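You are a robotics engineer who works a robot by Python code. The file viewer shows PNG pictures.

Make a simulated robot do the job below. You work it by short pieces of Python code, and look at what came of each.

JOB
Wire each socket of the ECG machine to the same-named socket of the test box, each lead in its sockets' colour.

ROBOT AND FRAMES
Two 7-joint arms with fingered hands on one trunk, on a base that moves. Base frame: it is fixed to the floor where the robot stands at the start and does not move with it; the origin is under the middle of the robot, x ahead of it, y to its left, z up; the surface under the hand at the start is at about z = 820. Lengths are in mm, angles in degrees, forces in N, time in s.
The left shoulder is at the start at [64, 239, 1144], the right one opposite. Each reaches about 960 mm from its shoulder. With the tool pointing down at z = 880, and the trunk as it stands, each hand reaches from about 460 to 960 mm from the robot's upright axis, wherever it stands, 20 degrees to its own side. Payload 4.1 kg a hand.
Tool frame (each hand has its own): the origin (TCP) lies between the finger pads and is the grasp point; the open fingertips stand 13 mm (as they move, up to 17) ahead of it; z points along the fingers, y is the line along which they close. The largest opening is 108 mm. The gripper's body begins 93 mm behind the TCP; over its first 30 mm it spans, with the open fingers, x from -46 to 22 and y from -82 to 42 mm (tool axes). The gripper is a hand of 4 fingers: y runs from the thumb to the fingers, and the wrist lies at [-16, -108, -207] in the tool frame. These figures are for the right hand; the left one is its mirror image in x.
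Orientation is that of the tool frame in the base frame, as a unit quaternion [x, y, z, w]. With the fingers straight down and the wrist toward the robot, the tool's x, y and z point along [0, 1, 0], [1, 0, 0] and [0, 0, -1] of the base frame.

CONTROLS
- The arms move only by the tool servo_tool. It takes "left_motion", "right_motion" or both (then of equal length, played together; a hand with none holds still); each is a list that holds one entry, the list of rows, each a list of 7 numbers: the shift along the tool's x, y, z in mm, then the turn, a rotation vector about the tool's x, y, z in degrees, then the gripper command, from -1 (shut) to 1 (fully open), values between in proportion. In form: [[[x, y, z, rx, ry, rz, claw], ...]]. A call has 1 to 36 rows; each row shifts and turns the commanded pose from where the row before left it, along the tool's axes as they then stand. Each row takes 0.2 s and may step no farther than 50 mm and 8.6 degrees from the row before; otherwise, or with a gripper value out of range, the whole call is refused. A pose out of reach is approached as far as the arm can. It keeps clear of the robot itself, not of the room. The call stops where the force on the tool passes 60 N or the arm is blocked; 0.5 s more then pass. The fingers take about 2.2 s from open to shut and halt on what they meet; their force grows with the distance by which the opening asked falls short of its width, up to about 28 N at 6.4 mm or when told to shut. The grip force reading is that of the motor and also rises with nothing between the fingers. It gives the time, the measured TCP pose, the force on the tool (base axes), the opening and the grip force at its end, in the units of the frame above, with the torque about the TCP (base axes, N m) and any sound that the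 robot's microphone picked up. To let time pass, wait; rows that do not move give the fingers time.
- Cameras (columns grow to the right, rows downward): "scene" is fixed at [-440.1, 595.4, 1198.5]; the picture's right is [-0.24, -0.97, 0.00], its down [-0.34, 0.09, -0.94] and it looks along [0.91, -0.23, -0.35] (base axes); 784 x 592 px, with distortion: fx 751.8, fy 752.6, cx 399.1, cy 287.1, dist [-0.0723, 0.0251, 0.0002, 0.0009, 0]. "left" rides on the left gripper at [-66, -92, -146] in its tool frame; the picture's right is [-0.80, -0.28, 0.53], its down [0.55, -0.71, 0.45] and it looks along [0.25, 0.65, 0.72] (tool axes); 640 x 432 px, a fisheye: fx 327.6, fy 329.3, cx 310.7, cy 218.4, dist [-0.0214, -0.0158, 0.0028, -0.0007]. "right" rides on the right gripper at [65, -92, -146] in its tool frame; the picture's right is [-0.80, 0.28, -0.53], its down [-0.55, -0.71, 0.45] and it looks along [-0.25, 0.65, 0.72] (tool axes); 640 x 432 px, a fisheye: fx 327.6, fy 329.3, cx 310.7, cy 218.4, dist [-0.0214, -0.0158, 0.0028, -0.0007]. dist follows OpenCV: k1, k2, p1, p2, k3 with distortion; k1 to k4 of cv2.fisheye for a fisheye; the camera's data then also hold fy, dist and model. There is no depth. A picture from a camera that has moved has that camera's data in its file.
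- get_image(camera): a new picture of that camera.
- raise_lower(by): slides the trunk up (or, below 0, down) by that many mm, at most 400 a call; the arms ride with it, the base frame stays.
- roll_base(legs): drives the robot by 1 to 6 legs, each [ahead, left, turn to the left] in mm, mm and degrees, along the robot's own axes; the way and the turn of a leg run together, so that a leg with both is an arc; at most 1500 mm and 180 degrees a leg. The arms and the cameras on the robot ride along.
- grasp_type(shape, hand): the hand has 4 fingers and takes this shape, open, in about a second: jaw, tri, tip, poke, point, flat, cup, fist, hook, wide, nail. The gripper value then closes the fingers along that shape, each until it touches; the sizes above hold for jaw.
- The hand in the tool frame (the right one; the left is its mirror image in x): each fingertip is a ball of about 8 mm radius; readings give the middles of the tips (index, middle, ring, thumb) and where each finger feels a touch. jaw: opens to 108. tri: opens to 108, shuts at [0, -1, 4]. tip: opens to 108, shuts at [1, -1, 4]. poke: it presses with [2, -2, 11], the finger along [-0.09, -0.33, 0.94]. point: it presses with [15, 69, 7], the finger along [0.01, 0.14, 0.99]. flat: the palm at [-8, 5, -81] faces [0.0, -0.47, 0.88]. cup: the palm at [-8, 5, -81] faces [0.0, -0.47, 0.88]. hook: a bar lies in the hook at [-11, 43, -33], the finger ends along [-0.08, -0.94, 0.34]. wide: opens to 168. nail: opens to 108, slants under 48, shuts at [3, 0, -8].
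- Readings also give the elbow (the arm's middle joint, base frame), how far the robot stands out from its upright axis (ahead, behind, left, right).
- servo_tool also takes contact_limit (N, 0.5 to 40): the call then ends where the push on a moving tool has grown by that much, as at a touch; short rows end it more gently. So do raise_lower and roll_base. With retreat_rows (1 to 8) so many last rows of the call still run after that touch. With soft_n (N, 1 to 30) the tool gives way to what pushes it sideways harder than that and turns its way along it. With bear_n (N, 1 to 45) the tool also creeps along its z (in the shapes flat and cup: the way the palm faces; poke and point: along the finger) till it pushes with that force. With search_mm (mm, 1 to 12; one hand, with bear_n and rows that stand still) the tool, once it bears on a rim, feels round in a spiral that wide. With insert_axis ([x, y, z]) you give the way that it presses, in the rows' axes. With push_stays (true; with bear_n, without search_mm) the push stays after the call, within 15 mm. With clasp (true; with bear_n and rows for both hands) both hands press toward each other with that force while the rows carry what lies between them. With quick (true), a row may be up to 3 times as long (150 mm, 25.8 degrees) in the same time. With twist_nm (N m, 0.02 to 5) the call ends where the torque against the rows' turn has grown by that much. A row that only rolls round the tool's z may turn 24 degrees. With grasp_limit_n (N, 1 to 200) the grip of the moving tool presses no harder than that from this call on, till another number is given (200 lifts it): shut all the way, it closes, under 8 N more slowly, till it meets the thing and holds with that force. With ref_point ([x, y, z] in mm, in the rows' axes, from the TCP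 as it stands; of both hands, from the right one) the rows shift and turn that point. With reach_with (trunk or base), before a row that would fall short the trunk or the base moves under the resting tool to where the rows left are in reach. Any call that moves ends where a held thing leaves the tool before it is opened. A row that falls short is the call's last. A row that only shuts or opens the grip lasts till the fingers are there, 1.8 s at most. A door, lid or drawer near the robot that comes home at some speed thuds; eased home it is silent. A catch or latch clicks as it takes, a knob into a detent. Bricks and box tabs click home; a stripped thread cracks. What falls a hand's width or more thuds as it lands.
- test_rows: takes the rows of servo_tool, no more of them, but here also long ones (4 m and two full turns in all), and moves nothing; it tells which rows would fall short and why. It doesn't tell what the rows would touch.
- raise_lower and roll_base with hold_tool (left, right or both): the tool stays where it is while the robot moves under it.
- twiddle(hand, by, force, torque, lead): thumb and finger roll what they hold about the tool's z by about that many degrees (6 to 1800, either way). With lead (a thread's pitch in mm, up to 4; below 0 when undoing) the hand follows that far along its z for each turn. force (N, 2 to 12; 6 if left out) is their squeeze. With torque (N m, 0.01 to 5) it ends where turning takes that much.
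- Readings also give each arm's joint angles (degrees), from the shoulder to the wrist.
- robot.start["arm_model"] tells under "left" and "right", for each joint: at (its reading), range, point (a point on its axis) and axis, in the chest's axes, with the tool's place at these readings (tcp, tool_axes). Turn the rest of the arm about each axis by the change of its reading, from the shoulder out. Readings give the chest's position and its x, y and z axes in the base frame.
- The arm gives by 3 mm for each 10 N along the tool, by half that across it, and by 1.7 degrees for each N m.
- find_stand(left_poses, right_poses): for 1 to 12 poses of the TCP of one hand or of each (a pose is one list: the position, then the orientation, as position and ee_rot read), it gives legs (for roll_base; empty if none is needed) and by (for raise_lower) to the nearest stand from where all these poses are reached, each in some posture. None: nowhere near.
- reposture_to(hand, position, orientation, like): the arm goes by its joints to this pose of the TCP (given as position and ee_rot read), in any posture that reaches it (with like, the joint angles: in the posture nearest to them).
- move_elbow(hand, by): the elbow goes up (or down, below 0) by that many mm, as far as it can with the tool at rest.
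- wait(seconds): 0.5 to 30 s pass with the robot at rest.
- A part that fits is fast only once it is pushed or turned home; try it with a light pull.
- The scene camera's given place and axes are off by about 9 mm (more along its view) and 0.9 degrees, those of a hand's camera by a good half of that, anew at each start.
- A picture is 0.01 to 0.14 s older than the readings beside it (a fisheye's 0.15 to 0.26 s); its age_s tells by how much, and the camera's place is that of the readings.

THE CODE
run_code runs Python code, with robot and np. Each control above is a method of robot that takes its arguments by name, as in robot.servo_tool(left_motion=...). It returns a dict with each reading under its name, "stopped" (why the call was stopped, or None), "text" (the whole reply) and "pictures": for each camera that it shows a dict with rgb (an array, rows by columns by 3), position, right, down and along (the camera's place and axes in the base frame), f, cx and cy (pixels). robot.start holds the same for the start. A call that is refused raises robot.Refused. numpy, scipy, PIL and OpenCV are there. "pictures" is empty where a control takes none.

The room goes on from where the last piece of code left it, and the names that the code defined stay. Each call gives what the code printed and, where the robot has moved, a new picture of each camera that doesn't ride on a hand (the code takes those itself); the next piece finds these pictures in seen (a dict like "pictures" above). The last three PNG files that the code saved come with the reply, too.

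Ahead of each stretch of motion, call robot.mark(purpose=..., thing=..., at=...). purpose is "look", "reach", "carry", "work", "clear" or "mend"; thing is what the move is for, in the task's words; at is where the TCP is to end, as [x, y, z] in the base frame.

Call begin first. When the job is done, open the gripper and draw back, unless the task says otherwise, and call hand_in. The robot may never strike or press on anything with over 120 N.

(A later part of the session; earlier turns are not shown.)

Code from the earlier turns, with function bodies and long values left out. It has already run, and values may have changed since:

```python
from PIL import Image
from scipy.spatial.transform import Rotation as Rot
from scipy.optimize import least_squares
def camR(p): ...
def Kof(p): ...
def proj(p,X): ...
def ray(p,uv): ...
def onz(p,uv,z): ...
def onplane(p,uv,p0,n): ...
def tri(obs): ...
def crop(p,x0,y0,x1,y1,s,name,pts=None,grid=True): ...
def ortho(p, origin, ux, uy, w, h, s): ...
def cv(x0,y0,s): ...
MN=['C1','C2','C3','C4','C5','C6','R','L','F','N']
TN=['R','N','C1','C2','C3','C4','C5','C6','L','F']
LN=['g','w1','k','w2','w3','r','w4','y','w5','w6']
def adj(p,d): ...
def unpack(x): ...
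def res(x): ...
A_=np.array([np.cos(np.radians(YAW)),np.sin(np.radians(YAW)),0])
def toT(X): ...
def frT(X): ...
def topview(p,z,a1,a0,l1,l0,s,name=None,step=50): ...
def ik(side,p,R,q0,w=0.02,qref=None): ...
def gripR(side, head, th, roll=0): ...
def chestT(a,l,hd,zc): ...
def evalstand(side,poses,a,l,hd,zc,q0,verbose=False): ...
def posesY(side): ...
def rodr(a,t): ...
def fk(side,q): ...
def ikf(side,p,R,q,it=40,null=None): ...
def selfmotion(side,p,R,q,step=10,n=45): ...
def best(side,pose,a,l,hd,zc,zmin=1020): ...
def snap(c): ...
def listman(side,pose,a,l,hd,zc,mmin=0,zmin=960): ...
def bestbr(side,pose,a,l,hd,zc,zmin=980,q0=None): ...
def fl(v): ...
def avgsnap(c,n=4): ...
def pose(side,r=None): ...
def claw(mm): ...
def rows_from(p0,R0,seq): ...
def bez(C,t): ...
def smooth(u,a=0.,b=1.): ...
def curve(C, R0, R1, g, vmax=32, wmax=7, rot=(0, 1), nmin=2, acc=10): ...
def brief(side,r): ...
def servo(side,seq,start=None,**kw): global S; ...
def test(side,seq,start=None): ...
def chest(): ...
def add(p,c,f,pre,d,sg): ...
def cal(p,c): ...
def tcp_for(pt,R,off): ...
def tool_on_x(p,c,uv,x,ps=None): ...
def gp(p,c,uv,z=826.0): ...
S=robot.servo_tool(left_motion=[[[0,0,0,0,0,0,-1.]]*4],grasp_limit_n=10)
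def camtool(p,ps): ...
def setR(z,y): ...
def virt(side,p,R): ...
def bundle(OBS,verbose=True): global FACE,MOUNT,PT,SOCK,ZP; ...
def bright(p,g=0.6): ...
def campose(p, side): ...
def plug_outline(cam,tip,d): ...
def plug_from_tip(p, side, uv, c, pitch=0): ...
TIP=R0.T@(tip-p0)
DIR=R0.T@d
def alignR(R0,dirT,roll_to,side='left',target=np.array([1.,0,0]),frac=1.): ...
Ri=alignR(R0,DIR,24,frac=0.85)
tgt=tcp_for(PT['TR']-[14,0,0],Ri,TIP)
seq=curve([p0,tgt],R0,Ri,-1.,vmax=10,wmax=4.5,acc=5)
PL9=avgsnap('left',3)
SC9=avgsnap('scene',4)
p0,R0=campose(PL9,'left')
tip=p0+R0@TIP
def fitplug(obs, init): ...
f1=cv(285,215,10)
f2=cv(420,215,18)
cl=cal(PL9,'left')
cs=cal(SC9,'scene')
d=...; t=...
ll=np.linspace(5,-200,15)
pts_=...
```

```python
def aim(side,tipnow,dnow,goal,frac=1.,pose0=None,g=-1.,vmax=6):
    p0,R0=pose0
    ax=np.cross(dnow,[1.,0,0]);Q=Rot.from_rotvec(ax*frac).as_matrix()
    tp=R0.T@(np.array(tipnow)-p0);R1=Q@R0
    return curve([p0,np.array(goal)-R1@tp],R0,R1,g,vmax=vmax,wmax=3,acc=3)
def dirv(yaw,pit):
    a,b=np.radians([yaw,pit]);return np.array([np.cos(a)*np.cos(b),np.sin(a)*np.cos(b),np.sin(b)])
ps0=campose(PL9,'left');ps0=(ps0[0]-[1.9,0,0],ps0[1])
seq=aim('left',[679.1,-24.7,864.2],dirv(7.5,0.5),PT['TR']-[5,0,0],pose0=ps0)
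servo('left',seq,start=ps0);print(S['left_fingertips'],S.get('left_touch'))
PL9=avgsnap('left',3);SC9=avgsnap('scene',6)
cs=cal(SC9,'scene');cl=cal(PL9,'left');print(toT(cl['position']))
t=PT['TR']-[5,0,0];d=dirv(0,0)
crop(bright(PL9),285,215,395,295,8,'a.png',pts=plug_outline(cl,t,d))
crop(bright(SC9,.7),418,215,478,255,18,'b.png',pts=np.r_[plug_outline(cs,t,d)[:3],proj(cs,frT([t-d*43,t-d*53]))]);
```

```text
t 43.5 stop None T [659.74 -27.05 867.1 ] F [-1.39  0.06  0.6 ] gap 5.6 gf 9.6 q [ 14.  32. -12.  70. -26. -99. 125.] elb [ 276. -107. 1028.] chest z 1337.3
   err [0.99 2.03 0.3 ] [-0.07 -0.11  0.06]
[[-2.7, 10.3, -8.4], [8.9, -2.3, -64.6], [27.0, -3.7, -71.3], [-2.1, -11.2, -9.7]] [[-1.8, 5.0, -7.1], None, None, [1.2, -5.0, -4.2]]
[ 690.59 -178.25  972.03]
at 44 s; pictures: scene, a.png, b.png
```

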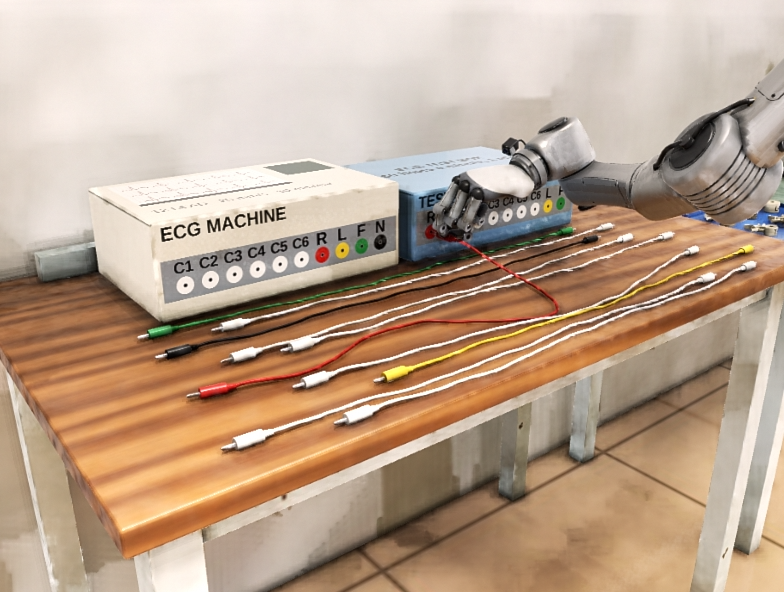

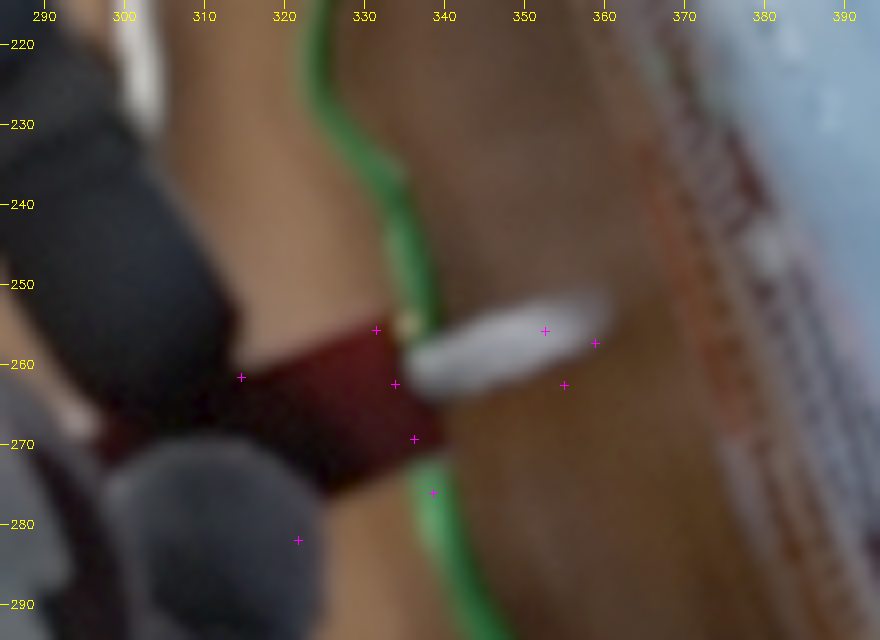

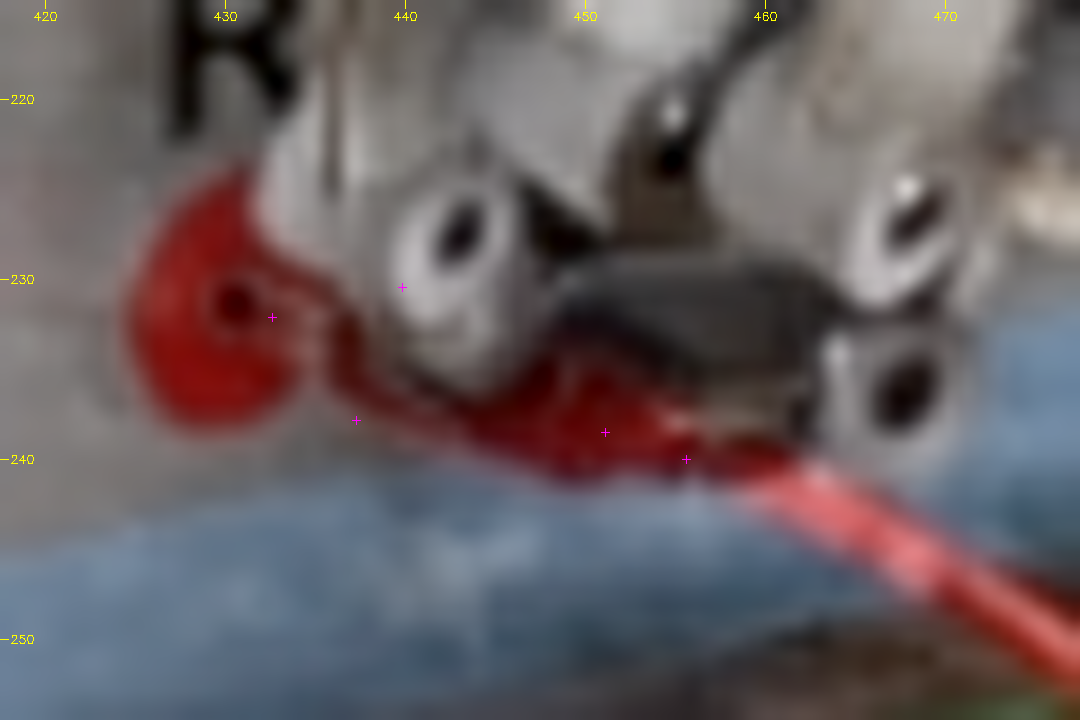

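```python
def line(side,deltas,g=-1.):
    p0,R0=pose(side);return [(p0+np.array(d,float),R0,g) for d in deltas]
robot.mark(purpose="work",thing="red lead's plug into socket R of the test box",at=fl(frT(pose('left')[0]+[20,0,0])))
print(pose('left')[0])
seq=line('left',[[2,-0.2,-0.8]]+[[a,-0.2,-0.8] for a in np.arange(4,22,2.)])
servo('left',seq,contact_limit=4);print(S['left_fingertips'],S.get('left_touch'));print(S['text'].split('\n')[-1])
PL9=avgsnap('left',2);SC9=avgsnap('scene',4)
crop(bright(PL9),285,215,395,295,8,'a.png')
crop(bright(SC9,.7),418,215,478,255,14,'b.png');
```

```text
[659.74 -27.05 867.1 ]
t 45.8 stop stopped in row 9 (left hand): the force on the tool changed by as much as was asked; the commanded pose now lies on the row's line, as far along as the tool got T [672.07 -27.3  866.4 ] F [-2.11 -0.83  0.9 ] gap 4.5 gf 20.1 q [ 16.  32. -12.  66. -26. -98. 125.] elb [ 286. -118. 1032.] chest z 1337.4
   err [-7.67 -0.05  0.1 ] [-0.   -0.13 -0.  ]
[[-6.5, 9.9, -8.6], [8.9, -2.3, -64.6], [27.0, -3.7, -71.3], [-2.2, -10.4, -9.5]] [[-4.2, 6.0, -3.3], None, None, [-1.9, -3.9, -3.1]]
stopped in row 9 (left hand): the force on the tool changed by as much as was asked; the commanded pose now lies on the row's line, as far along as the tool got
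at 46 s; pictures: scene, a.png, b.png
```

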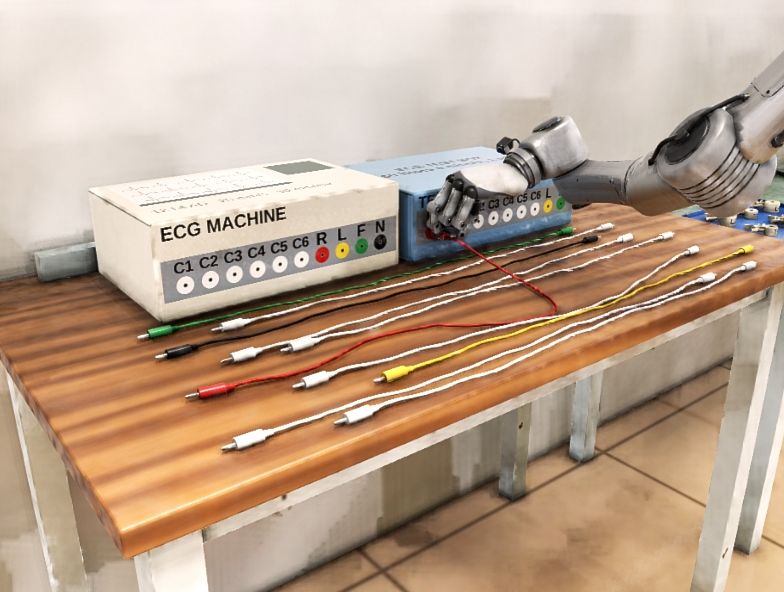

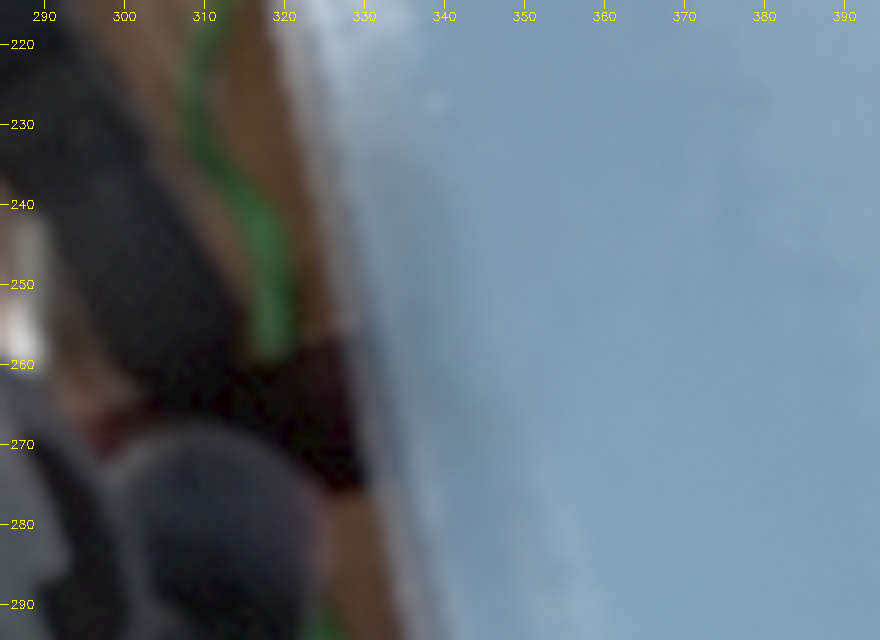

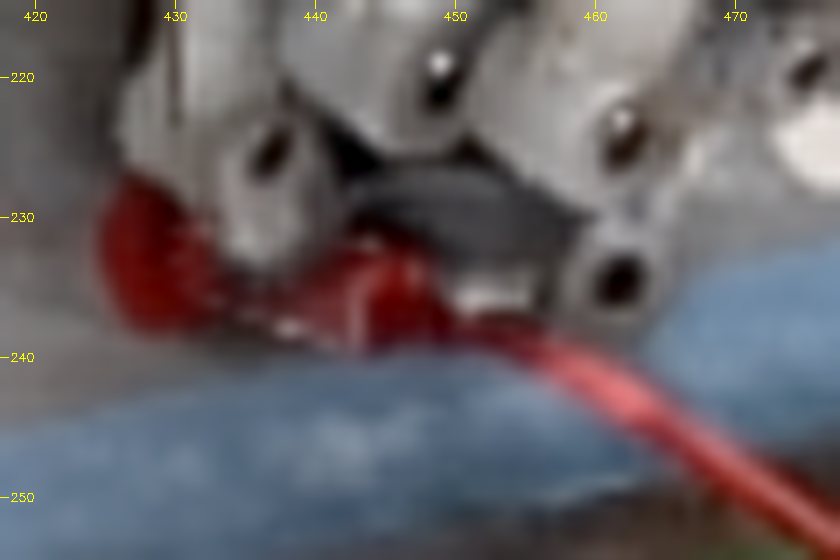

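```python
seq=line('left',[[a,0,0] for a in np.arange(2,14,1.5)])
servo('left',seq,contact_limit=12);print(S['left_fingertips'],S.get('left_touch'));print(S['text'].split('\n')[-2:])
PL9=avgsnap('left',2);SC9=avgsnap('scene',4)
t=PT['TR']+[14.7,0,0]
crop(bright(PL9),255,215,365,295,6,'a.png')
crop(bright(SC9,.7),418,215,478,255,14,'b.png',pts=proj(cs,frT([t-d*14.7,t-d*43,t-d*43-[0,0,6],t-d*53])));
```

```text
t 48.3 stop None T [681.82 -28.71 865.8 ] F [-10.17  -2.55   0.2 ] gap 4.5 gf 19.6 q [ 18.  32. -12.  63. -25. -97. 125.] elb [ 299. -123. 1038.] chest z 1337.5
   err [-2.75 -1.41 -0.6 ] [0.15 0.2  0.07]
[[-5.6, 10.1, -7.9], [8.9, -2.3, -64.6], [27.0, -3.7, -71.3], [-2.2, -10.4, -9.5]] [[-1.9, 6.4, -3.7], None, None, [-0.9, -4.1, -3.0]]
['chest axes: [[1.0, -0.0003, -0.003], [0.0003, 1.0, -0.0009], [0.003, 0.0009, 1.0]]', 'heard: snap']
at 48 s; pictures: scene, a.png, b.png
```

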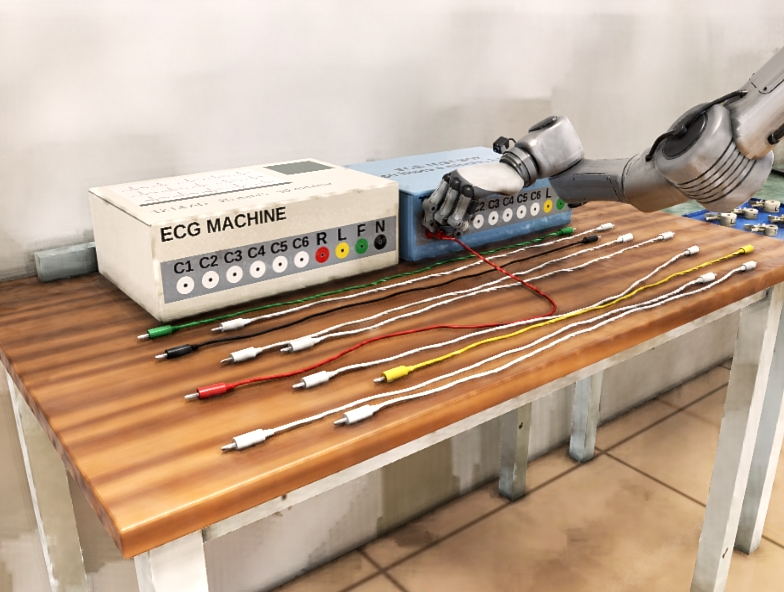

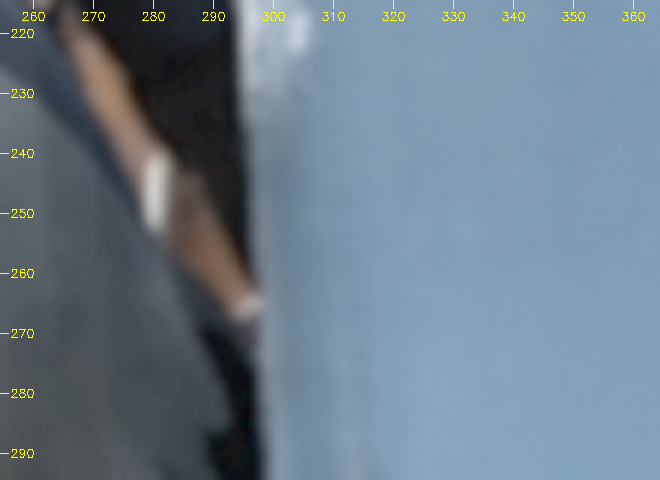

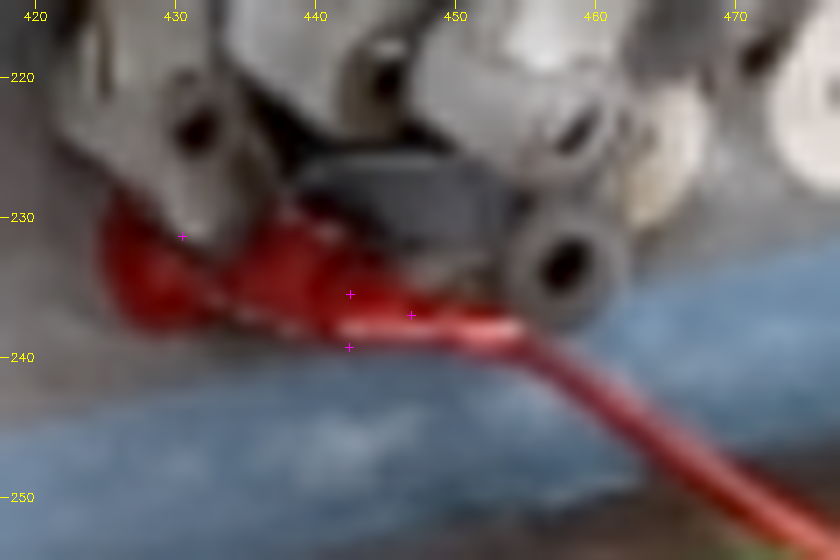

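```python
seq=line('left',[[-2,0,0],[-3.8,0,0],[-3.8,0,0],[-3.8,0,0]])
servo('left',seq);print(S['left_fingertips'],S.get('left_touch'),toT(S['left_mean force']));print(S['text'].split('\n')[-1:])
```

```text
t 49.2 stop None T [681.78 -28.8  865.9 ] F [-1.34 -0.07 -1.4 ] gap 4.4 gf 20.0 q [ 18.  32. -12.  64. -26. -97. 125.] elb [ 293. -122. 1034.] chest z 1338.0
   err [ 3.76 -0.09  0.1 ] [-0.04 -0.09 -0.05]
[[-5.6, 10.1, -7.9], [8.9, -2.3, -64.6], [27.0, -3.7, -71.3], [-2.2, -10.4, -9.5]] [[-2.6, 5.6, -2.7], None, None, [-1.2, -4.3, -2.4]] [-3.08 -0.74  0.08]
['chest axes: [[1.0, -0.0004, -0.0038], [0.0004, 1.0, -0.0013], [0.0038, 0.0013, 1.0]]']
at 49 s; pictures: scene
```

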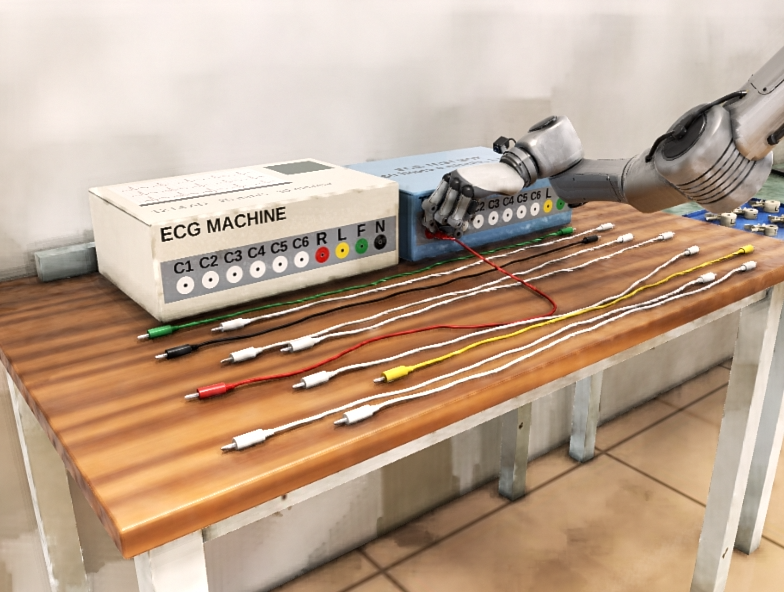

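```python
seq=line('left',[[-2.8,0,0]]*4)
servo('left',seq);print(S['left_fingertips'],S.get('left_touch'),toT(S['left_mean force']));print(S['text'].split('\n')[-1:])
```

```text
t 50.1 stop None T [679.44 -29.42 867.7 ] F [ 4.48  0.77 -0.4 ] gap 4.3 gf 19.5 q [ 17.  32. -12.  65. -26. -97. 125.] elb [ 288. -117. 1036.] chest z 1337.4
   err [ 0.46 -0.62  1.8 ] [ 0.02 -0.07 -0.24]
[[-2.7, 10.5, -8.6], [8.9, -2.3, -64.6], [27.0, -3.7, -71.3], [-2.2, -10.4, -9.5]] [[0.5, 5.6, -3.0], None, None, [2.3, -3.8, -2.9]] [ 4.32  0.72 -0.51]
['chest axes: [[1.0, -0.0005, -0.0048], [0.0005, 1.0, -0.0017], [0.0048, 0.0017, 1.0]]']
at 50 s; pictures: scene
```

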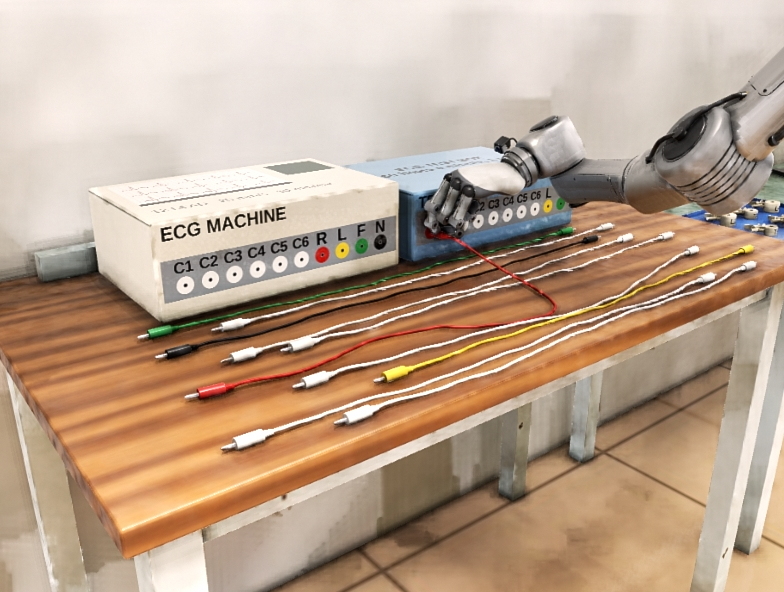

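```python
for n in LN:print(n,PT['b'+n],PT['t'+n])
BACK=32.0
def grasp_pose(side,tip,head,z,th=15):
    R=gripR(side,head,th);d=dirv(head,0);g=np.array(tip,float)-d*BACK
    sg=1 if side=='left' else -1
    p=np.array([g[0],g[1],0])-R@np.array([-1.5*sg,0,-6.6]);p[2]=z
    return p,R
def release_to(side,tgt,Rt,op=24,lift=38,via=None,rot=(0.05,0.95)):
    p0,R0=pose(side);u=-R0[:,2]
    a=p0+[1.2,0,0]
    seq=[(a,R0,claw(op)),(a,R0,claw(op)),(a,R0,claw(op)),(a+u*5,R0,claw(op)),(a+u*14,R0,claw(op))]
    b=a+u*14
    seq+=curve([b,b+u*lift+[-25,0,10],via if via is not None else tgt+[0,0,60],tgt],R0,Rt,claw(op),vmax=32,wmax=6.5,rot=rot,acc=12)
    return seq
tgt,Rp=grasp_pose('left',PT['tk'],-90,845)
robot.mark(purpose="clear",thing="red lead's plug in socket R",at=fl(frT(pose('left')[0]+[0,-10,30])))
seq=release_to('left',tgt,Rp);print(len(seq));print(test('left',seq))
for q,Q,g in seq[::3]:print(q)
```

```text
g [ 667.46 -323.44  825.64] [ 668.65 -350.72  825.64]
w1 [ 642.26 -405.16  825.64] [ 642.7  -432.53  825.64]
k [ 608.68 -320.24  825.64] [ 609.12 -348.05  825.64]
w2 [ 576.8  -375.22  825.64] [ 577.24 -402.52  825.64]
w3 [ 540.58 -443.1   825.64] [ 540.39 -470.31  825.64]
r [ 499.72 -336.69  825.64] [ 499.86 -363.25  825.64]
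w4 [ 465.22 -408.07  825.64] [ 465.65 -434.86  825.64]
y [ 411.6  -483.98  825.64] [ 411.97 -510.49  825.64]
w5 [ 375.42 -298.95  825.64] [ 375.03 -323.72  825.64]
w6 [ 365.04 -402.66  825.64] [ 365.41 -429.45  825.64]
24
every row is in reach
left fingertips at the last pose, as now bent (base frame): [[695.0, -43.0, 853.0], [673.0, -24.0, 904.0], [664.0, -7.0, 906.0], [676.0, -50.0, 854.0]]
[680.64 -29.42 867.7 ]
[679.27 -31.48 872.05]
[661.29 -57.13 895.12]
[ 642.43 -119.67  903.44]
[ 633.77 -160.15  902.72]
[ 626.86 -197.49  899.3 ]
[ 620.22 -237.77  892.42]
[ 611.36 -298.92  869.91]
at 50 s; pictures: scene
```

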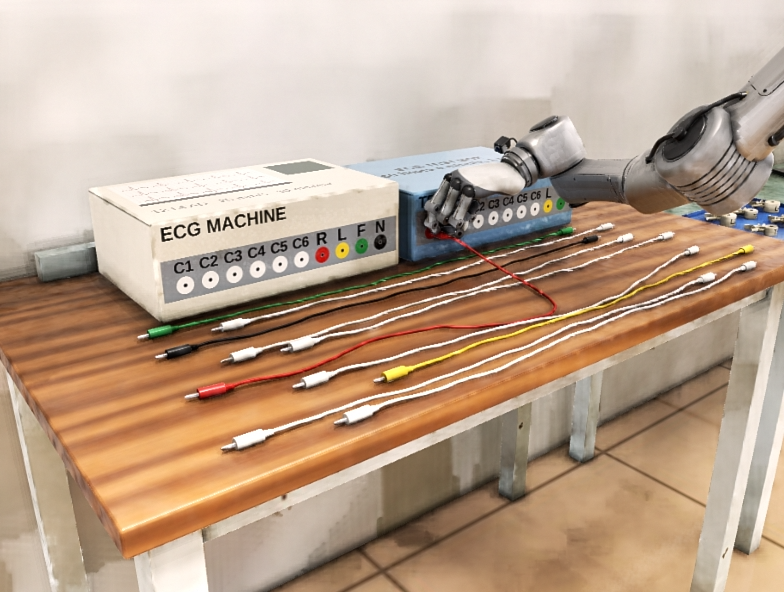

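```python
def handpts(side,op):
    h=max(op,8)/2+8
    pts=[('itip',(-2,h,-8),8),('iDIP',(-4,h+17,-19),8),('iPIP',(-9,max(h+26,38),-40),9),('iMCP',(-13,33,-75),13),('mPIP',(10,35,-28),9),('rPIP',(29,33,-33),9),('rMCP',(33,33,-72),13),
         ('ttip',(0,-h,-9),9),('tIP1',(-5,-h-20,-16.5),8),('tIP2',(5,-h-20,-16.5),8),('tMCP1',(-6,-33,-50),10),('tMCP2',(6,-33,-50),10),('palm',(12,-20,-105),36),('cam',(-65,-94,-152),24),('flange',(14,-70,-155),45),('wrist',(16,-108,-207),62)]
    sg=1 if side=='left' else -1
    return [(n,np.array([p[0]*sg,p[1],p[2]],float),r) for n,p,r in pts]
BOX=[(np.array([695.7,-372,800]),np.array([930,8,931])),(np.array([699.1,30,800]),np.array([930,410,953]))]
FILLED=['TR']
def clear(side,seq,skip=None):
    w={}
    for i,(p,R,g) in enumerate(seq):
        for n,c,r in handpts(side,(g+1)*54 if g>-1 else 8):
            x=p+R@c
            for lo,hi in BOX:
                dd=np.linalg.norm(x-np.clip(x,lo,hi))-r
                if dd<w.get('box',(1e9,))[0]:w['box']=(round(dd,1),n,i)
            for s in FILLED:
                if s==skip:continue
                q=PT[s].copy();q[0]=np.clip(x[0],q[0]-34,q[0]);dd=np.linalg.norm(x-q)-r-6
                if dd<w.get('plug',(1e9,))[0]:w['plug']=(round(dd,1),n,i,s)
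    return w
print(clear('left',seq,'TR'))
def show_pick(side,name='a.png'):
    p=avgsnap(side,2);cam=cal(p,side);p0,R0=campose(p,side)
    return p,cam
if clear('left',seq,'TR')['box'][0]>-1:
    servo('left',seq[:5])
    robot.mark(purpose="reach",thing="black lead's plug",at=fl(frT(tgt)))
    servo('left',seq[5:],start=seq[4][:2])
    PK=avgsnap('left',2)
    crop(bright(PK,.7),255,205,415,325,7,'a.png',pts=plug_outline(cal(PK,'left'),PT['tk'],dirv(-90,0))[:3])
    SCx=avgsnap('scene',3);crop(SCx,410,205,490,260,10,'b.png',pts=proj(cs,frT([PT['TR'],PT['TR']-[28.3,0,0]])))
```

```text
{'box': (np.float64(3.3), 'tIP1', 0)}
t 51.6 stop None T [677.22 -35.76 879.3 ] F [-0.16 -0.37 -0.4 ] gap 24.7 gf 0.0 q [ 17.  32. -12.  67. -26. -99. 124.] elb [ 291. -119. 1031.] chest z 1337.8
   err [ 0.4  -0.58 -0.57] [-0.04 -0.04  0.22]
t 55.9 stop None T [ 608.86 -315.99  845.5 ] F [-0.13 -0.05 -0.2 ] gap 24.7 gf 0.1 q [  5.  45. -28. 104.  14. -56.  70.] elb [ 243.  -25. 1061.] chest z 1337.7
   err [-0.26  0.32  0.5 ] [-0.1   0.04  0.32]
at 56 s; pictures: scene, a.png, b.png
```

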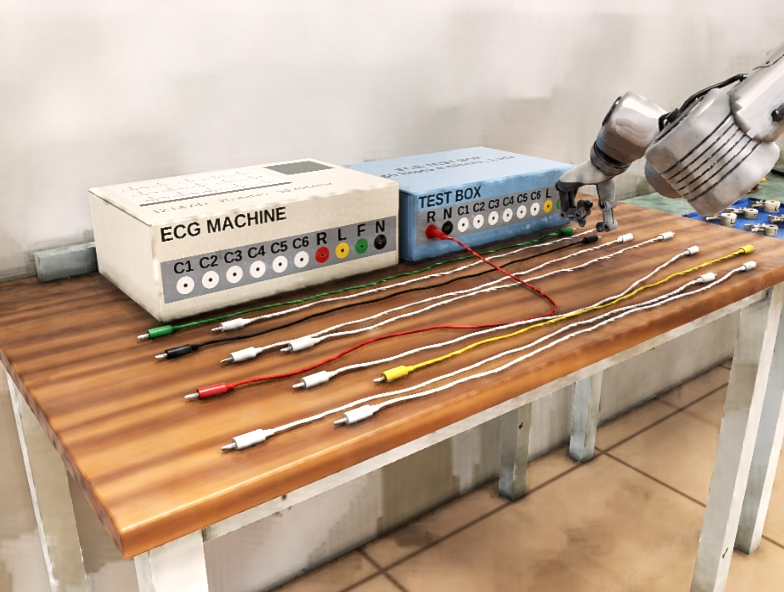

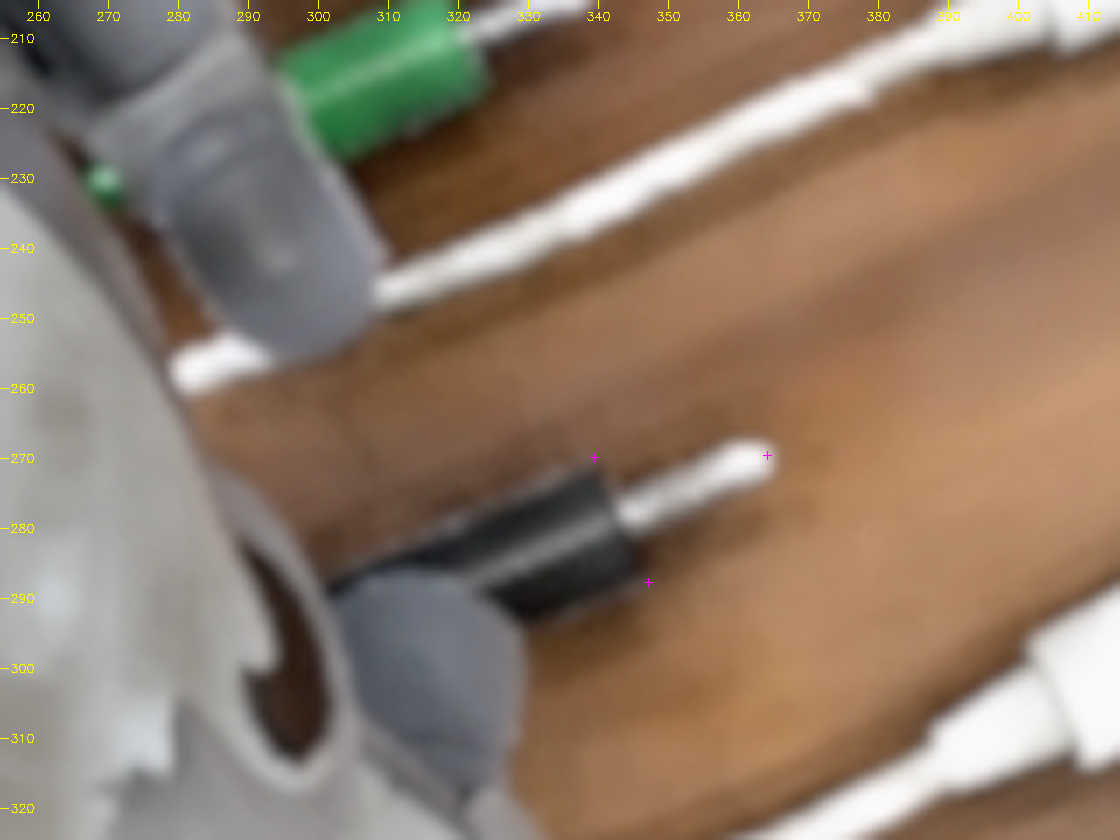

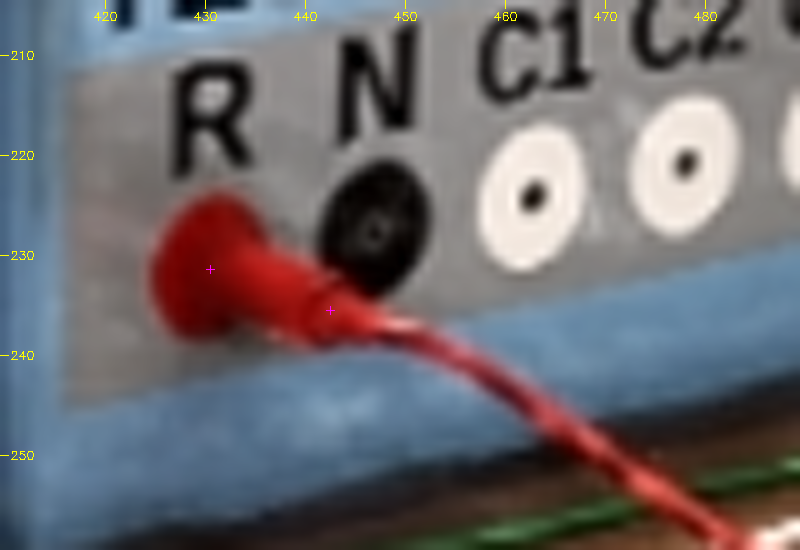

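```python
def st(side): print('   tips',S[side+'_fingertips'][0],S[side+'_fingertips'][3],'touch',S.get(side+'_touch'),[l for l in S['text'].split('\n') if 'heard' in l])
def pick(side,tip,head,ps0,op=24,lim=6,nshut=6):
    global S
    tgt,Rp=grasp_pose(side,tip,head,821.5)
    p0,R0=ps0
    seq=curve([p0,tgt+[0,0,0.5*(p0[2]-tgt[2])],tgt],R0,Rp,claw(op),vmax=9,wmax=4,acc=4.5)
    servo(side,seq,start=ps0)
    dn=fl(Rp.T@np.array([0,0,-1.]))
    S=robot.servo_tool(**{side+'_motion':[[[0,0,0,0,0,0,claw(op)]]*3+[[0,0,0,0,0,0,-1.]]*nshut]},bear_n=3,insert_axis=dn,grasp_limit_n=lim)
    brief(side,S);st(side)
f=cv(255,205,7)
tip=gp(PK,'left',f(775,456),825.6);fr=gp(PK,'left',f(618,517),825.6);print(tip,fr,np.degrees(np.arctan2(*(tip-fr)[[1,0]])))
pick('left',tip,-90,campose(PK,'left'))
PG=avgsnap('left',2)
crop(bright(PG,.7),280,225,380,295,8,'a.png');
```

```text
[ 608.7  -348.66  825.6 ] [ 609.52 -333.89  825.6 ] -93.17909741848149
t 56.9 stop None T [ 608.85 -316.75  822.  ] F [ 0.63 -0.06  0.5 ] gap 24.7 gf 0.1 q [  5.  43. -28. 100.  13. -52.  69.] elb [ 238.  -31. 1054.] chest z 1337.7
   err [0.16 0.17 0.5 ] [-0.04  0.3  -0.14]
t 59.4 stop None T [ 609.07 -315.75  819.7 ] F [0.41 0.69 2.2 ] gap 8.0 gf 6.4 q [  5.  43. -28. 100.  13. -52.  69.] elb [ 239.  -35. 1050.] chest z 1337.5
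   tips [-3.4, 11.1, -8.6] [-1.8, -10.3, -9.6] touch [[-2.2, 6.9, -5.9], None, None, [-0.8, -4.4, -7.2]] []
at 59 s; pictures: scene, a.png
```

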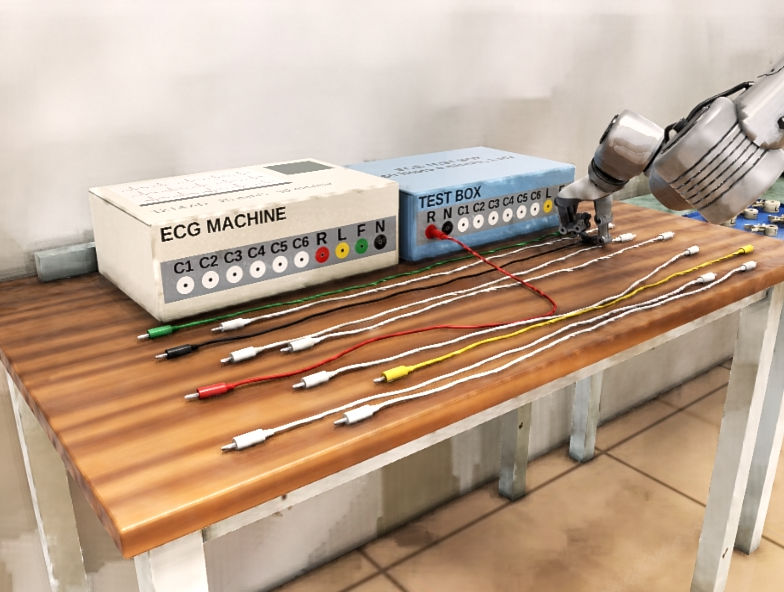

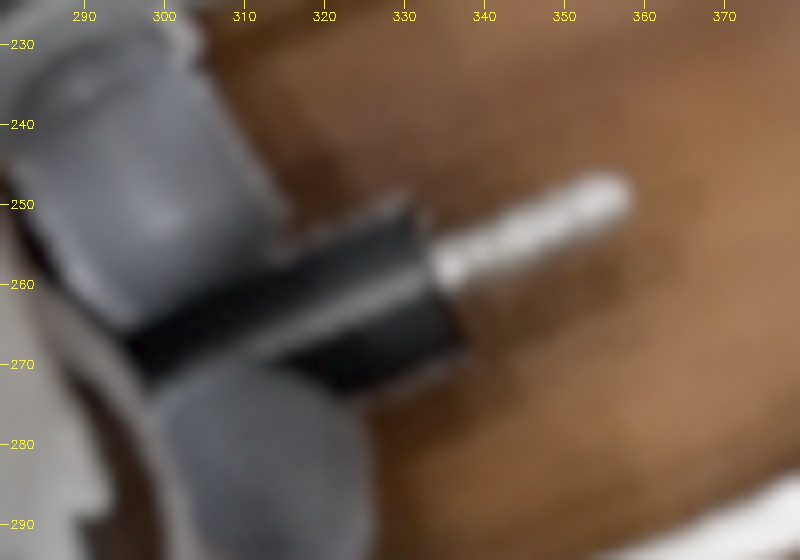

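```python
def carry(side,sock,TIP,DIR,roll=24,off=12,zc=893,go=True,via=None,lean=None):
    p0,R0=pose(side)
    Ri=alignR(Rot.from_euler('z',-np.degrees(np.arctan2(*(R0@DIR)[[1,0]])),degrees=True).as_matrix()@R0,DIR,roll,side)
    tgt=tcp_for(PT[sock]-[off,0,0],Ri,TIP)
    sg=1 if side=='left' else -1
    seq=[(p0+[0,0,4],R0,-1.),(p0+[0,1*sg,12],R0,-1.),(p0+[0,3*sg,22],R0,-1.)]
    b=seq[-1][0]
    c1=np.array([b[0]-(15 if b[0]>600 else 0),b[1]+25*sg,zc+15]);c2=np.array([tgt[0]-70,tgt[1]-25*sg,zc+10]) if via is None else np.array(via,float)
    seq+=curve([b,c1,c2,tgt],R0,Ri,-1.,vmax=28,wmax=5.5,rot=(0.08,0.92),acc=8)
    cl=clear(side,seq);tx=test(side,seq).split('\n')[0];print(len(seq),cl,tx)
    if go and cl['box'][0]>0 and cl.get('plug',(9,))[0]>-2 and 'every row' in tx:
        robot.mark(purpose="carry",thing=THING+" to socket "+sock[1:]+(" of the test box" if sock[0]=='T' else " of the ECG machine"),at=fl(frT(tgt)))
        servo(side,seq);st(side);return True
    return False
def inhand(p,side,uvtip,uvfr):
    p0,R0=campose(p,side);t=gp(p,side,uvtip,825.6);fr=gp(p,side,uvfr,825.6)
    tc=[x for x in S[side+'_touch'] if x is not None];c=p0+R0@np.mean(tc,0)
    d=t-c;d[2]=0;d/=np.linalg.norm(d);print('tip',t,'front',fr,'pinch',c,'head',np.degrees(np.arctan2(d[1],d[0])))
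    return R0.T@(t-p0),R0.T@d
def look(side,sock,t=None,d=None,ov=True,n=4):
    global PH,PS,FH,FS,PS0
    PH=avgsnap(side,3);PS=avgsnap('scene',n);PS0=campose(PH,side)
    if t is None:t=PS0[0]+PS0[1]@TIP;d=PS0[1]@DIR
    ch=cal(PH,side);cs=cal(PS,'scene')
    x0=300 if side=='left' else 215
    a=crop(bright(PH,.55),x0,215,x0+110,295,9,'a.png',pts=np.r_[plug_outline(ch,t,d)[:3],proj(ch,frT(PT[sock]))] if ov else None);FH=cv(x0,215,9)
    u=proj(cs,frT(PT[sock]))[0];x0=int(u[0])-12;y0=int(u[1])-14
    crop(bright(PS,.7),x0,y0,x0+50,y0+32,20,'b.png',pts=np.r_[plug_outline(cs,t,d)[:3],proj(cs,frT([t-d*43,PT[sock]]))] if ov else None);FS=cv(x0,y0,20)
    print('predicted socket - tip',PT[sock]-t,d)
f=cv(280,225,8)
TIP,DIR=inhand(PG,'left',f(634,190),f(437,272));print(TIP,DIR)
THING="black lead's plug"
if carry('left','TN',TIP,DIR): look('left','TN')
```

```text
tip [ 608.06 -349.74  825.6 ] front [ 608.63 -335.13  825.6 ] pinch [ 609.64 -317.33  826.72] head -92.77736304225147
[-32.5   -0.22   2.98] [-0.96 -0.05  0.26]
26 {'box': (np.float64(22.2), 'cam', 25), 'plug': (np.float64(14.4), 'itip', 25, 'TR')} every row is in reach
t 65.2 stop None T [651.11 -61.36 860.8 ] F [ 0.48 -0.65  0.1 ] gap 7.4 gf 3.7 q [  14.   28.  -11.   71.  -30. -100.  122.] elb [ 267. -132. 1016.] chest z 1336.9
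   err [-0.53  1.12 -1.5 ] [ 0.02 -0.04  0.07]
   tips [-3.5, 12.3, -8.5] [-1.8, -10.3, -9.6] touch [[-2.3, 6.8, -6.6], None, None, [-0.4, -4.6, -6.8]] []
predicted socket - tip [12.09  0.34  0.23] [1. 0. 0.]
at 66 s; pictures: scene, a.png, b.png
```

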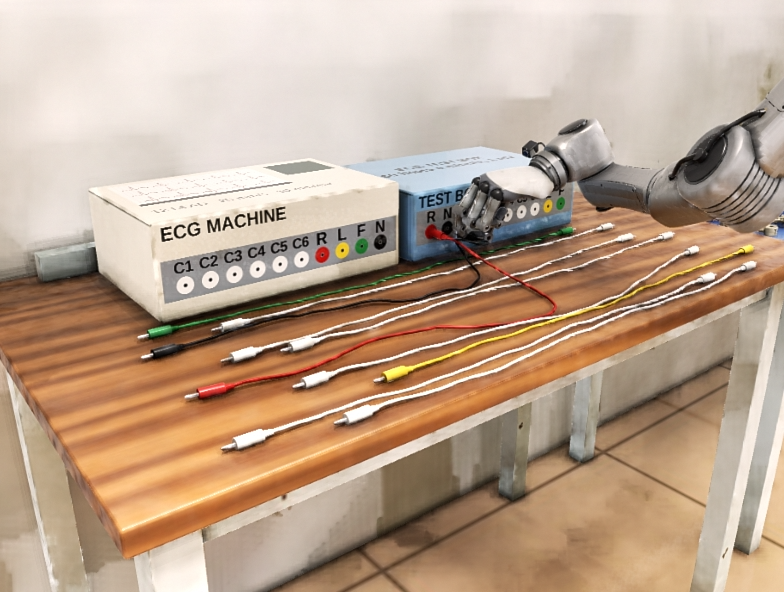

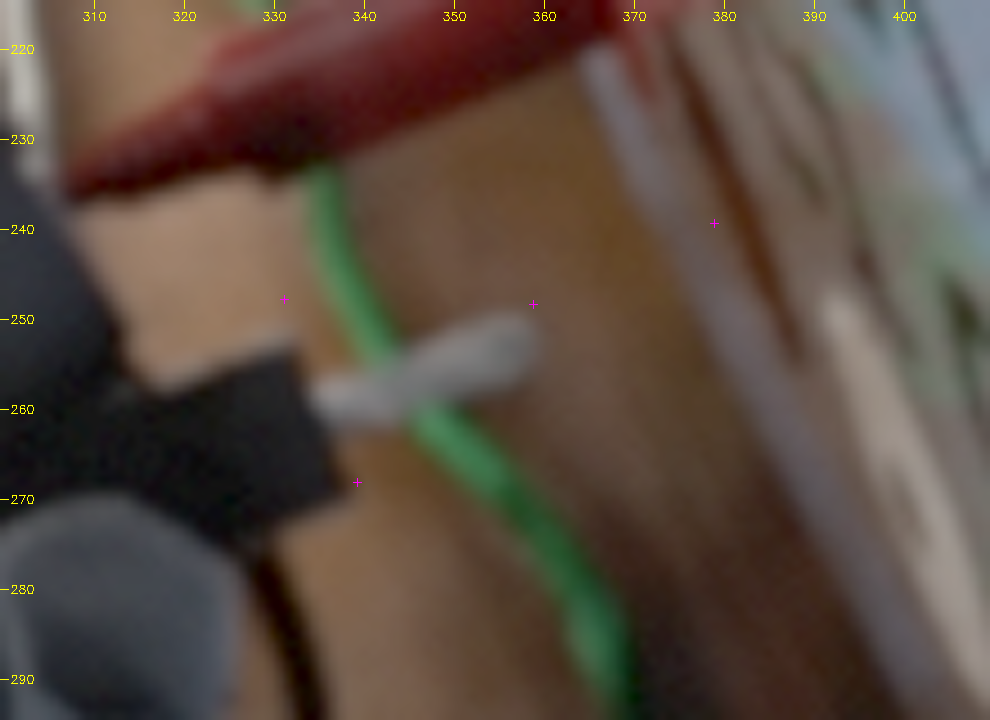

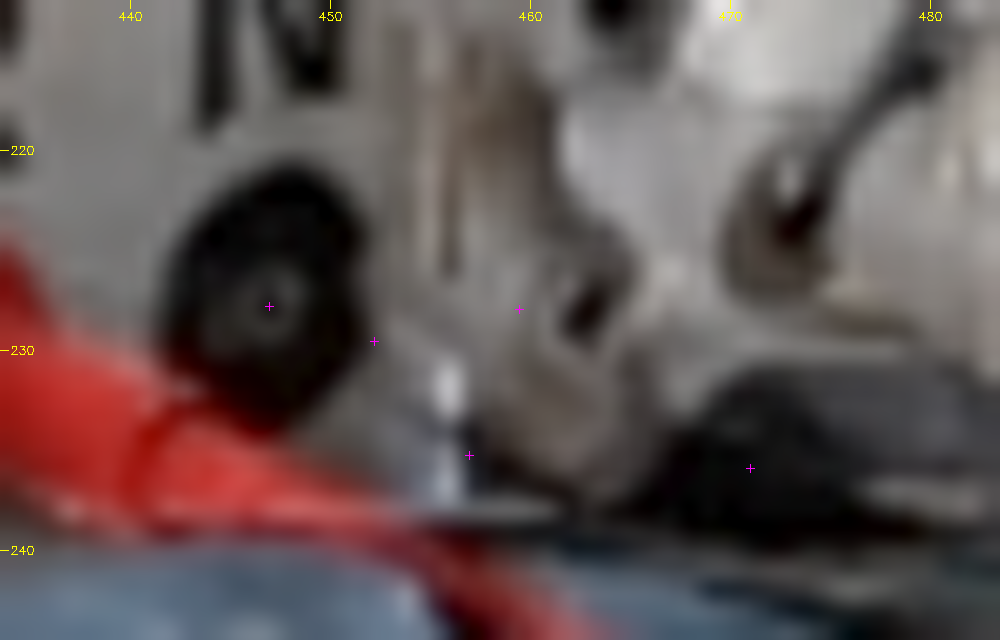

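```python
PS=avgsnap('scene',12)
def stretch(p,box,lo=1,hi=99,g=1.0):
    x0,y0,x1,y1=box;a=p['rgb'].astype(float);sub=a[y0:y1,x0:x1];l,h=np.percentile(sub,lo),np.percentile(sub,hi)
    q=dict(p);q['rgb']=(255*np.clip((a-l)/(h-l),0,1)**g).astype(np.uint8);return q
bx=(440,218,485,246)
a=crop(stretch(PS,bx,g=0.6),*bx,22,None)
b=crop(stretch(PS,(450,226,460,238),g=1),*bx,22,None)
Image.fromarray(np.vstack([a,b])).save('a.png')
```

```text
at 66 s; pictures: a.png
```

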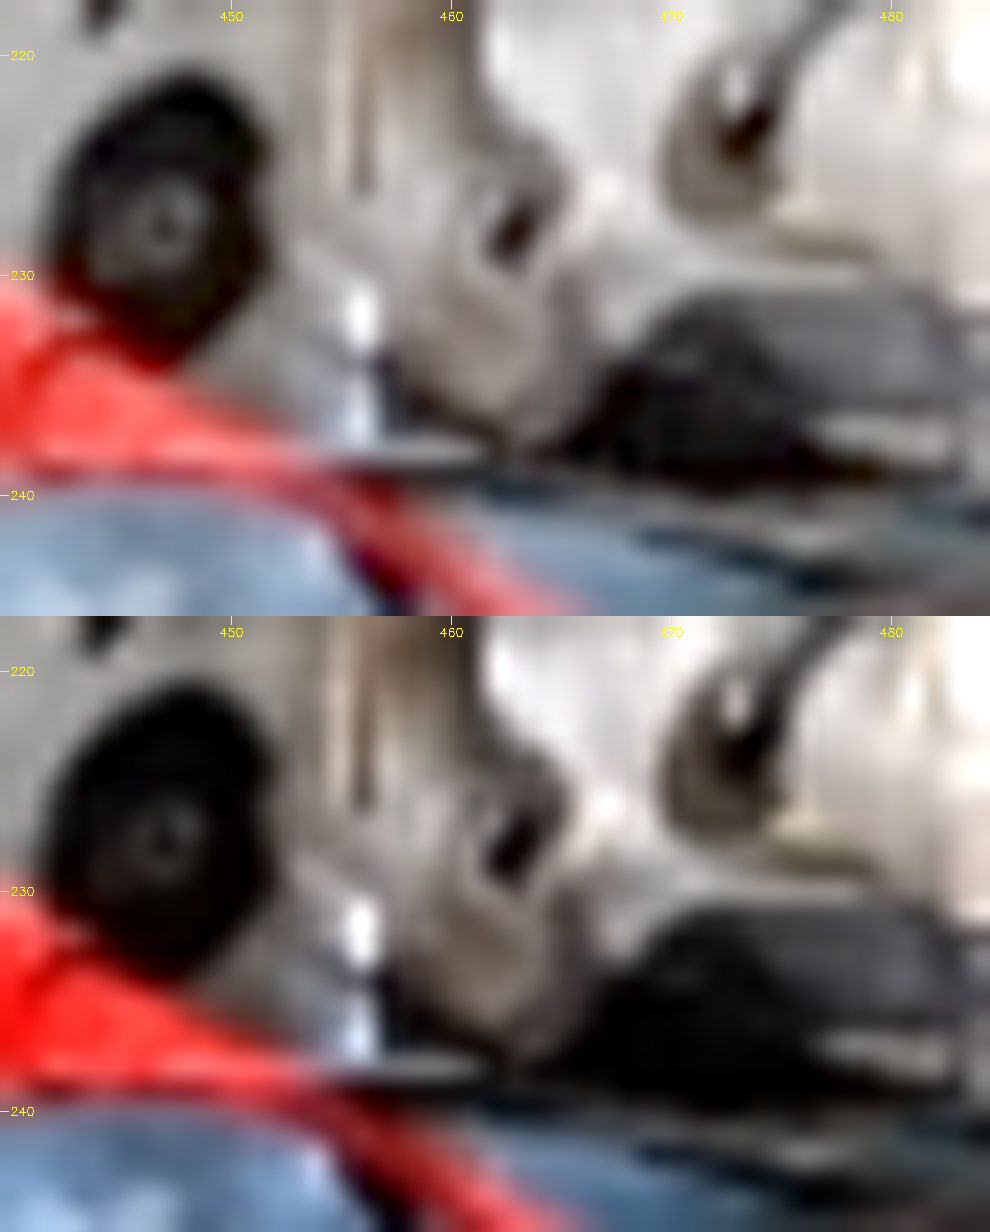

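```python
SEAT=np.array([0.,0.5,-2.0])
def fit2(side,hand,scene,rings,seat_sd=1.0,pitch_sd=2.5,extra=()):
    # hand/scene: list of (distance behind tip, uv, sigma); rings: {socket: uv} in the hand picture
    ch=cal(PH,side);cs=cal(PS,'scene');p0,R0=PS0;sg=1 if side=='left' else -1
    d0=R0@np.array([-0.966*sg,0,0.259])
    def un(x):
        c=dict(ch);c['position']=ch['position']+frT(x[5:8]);return x[:3],dirv(x[3],x[4]),c
    def rs(x):
        t,d,c=un(x);r=[]
        for s,uv,w in hand:r.append((proj(c,frT(t-d*s))[0]-uv)/w)
        for s,uv,w in scene:r.append((proj(cs,frT(t-d*s))[0]-uv)/w)
        for cam,s,uv,w in extra:r.append((proj(cam,frT(t-d*s))[0]-uv)/w)
        for n,uv in rings.items():r.append((proj(c,frT(PT[n]))[0]-uv)/0.6)
        r.append(x[5:8]/1.0)
        tt=R0.T@(t-p0-x[5:8]);dt=R0.T@d;q=tt-dt*(tt[0]/dt[0])
        r.append((q[1:]-SEAT[1:])/seat_sd);r.append([(np.degrees(np.arctan2(dt[2],abs(dt[0])))-15)/pitch_sd])
        return np.concatenate(r)
    s=least_squares(rs,np.r_[p0+R0@TIP,0,0,0,0,0]);t,d,c=un(s.x);sd=np.sqrt(np.diag(np.linalg.inv(s.jac.T@s.jac)))
    pp=p0+s.x[5:8];tt=R0.T@(t-pp);dt=R0.T@d
    print('tip',t,'yaw,pitch',s.x[3:5],'cam off',s.x[5:8],'sd',sd[:5],'\nres',rs(s.x).round(1),'\nin tool',tt,dt,'seat',tt-dt*(tt[0]/dt[0]))
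    return t,d,(pp,R0)
t,d,ps0=fit2('left',[(0,FH(542,338),.8),(14.7,FH(318,425),.5)],[(0,np.array([452,232.7]),1.),(14.7,np.array([458.3,234.8]),.8),(43,np.array([470.5,238.5]),1.)],{'TN':FH(733,197),'TC1':FH(905,520)})
print(PT['TN']-t)
```

```text
tip [682.18 -62.64 863.31] yaw,pitch [ 0.12 -0.17] cam off [-1.19 -0.09 -0.96] sd [0.32 0.99 0.67 2.12 1.43] 
res [-0.3 -0.1  0.3  0.1  0.1 -0.1  0.2 -0.1  0.5  0.4 -1.1  1.   0.7 -0.3 -1.2 -0.1 -1.   0.7 -0.2  0.2] 
in tool [-31.22  -0.29   6.48] [-0.96 -0.05  0.27] seat [ 0.    1.22 -2.17]
[13.59 -0.99  4.61]
at 66 s; pictures: none, as the robot has not moved
```

```python
def enter(side,sock,t,d,ps0,depth=4,lim=3):
    so=PT[sock];gap=so[0]-t[0]
    seq=aim(side,t,d,so-[min(5,gap*0.5),0,0],pose0=ps0,vmax=4)
    p,R,g=seq[-1];a0=min(5,gap*0.5)
    seq+=[(p+[a,0,0],R,g) for a in np.linspace(0,a0+depth,6)[1:]]
    robot.mark(purpose="work",thing=THING+" into socket "+sock[1:],at=fl(frT(seq[-1][0]+[11,0,0])))
    servo(side,seq,start=ps0,contact_limit=lim);st(side)
enter('left','TN',t,d,ps0)
TIP=ps0[1].T@(t-ps0[0]);DIR=ps0[1].T@d
look('left','TN')
```

```text
t 67.5 stop None T [668.26 -63.82 867.1 ] F [-1.46 -0.35  0.  ] gap 6.5 gf 3.5 q [  17.   29.  -12.   68.  -28. -100.  122.] elb [ 283. -133. 1025.] chest z 1337.4
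   err [0.29 0.06 1.58] [-0.22  0.13  0.18]
   tips [-1.8, 13.0, -7.3] [-1.8, -10.3, -9.6] touch [[-1.2, 7.5, -6.9], None, None, [-0.6, -5.0, -6.8]] []
predicted socket - tip [-4.91 -0.72 -1.19] [ 1.    0.   -0.01]
at 68 s; pictures: scene, a.png, b.png
```

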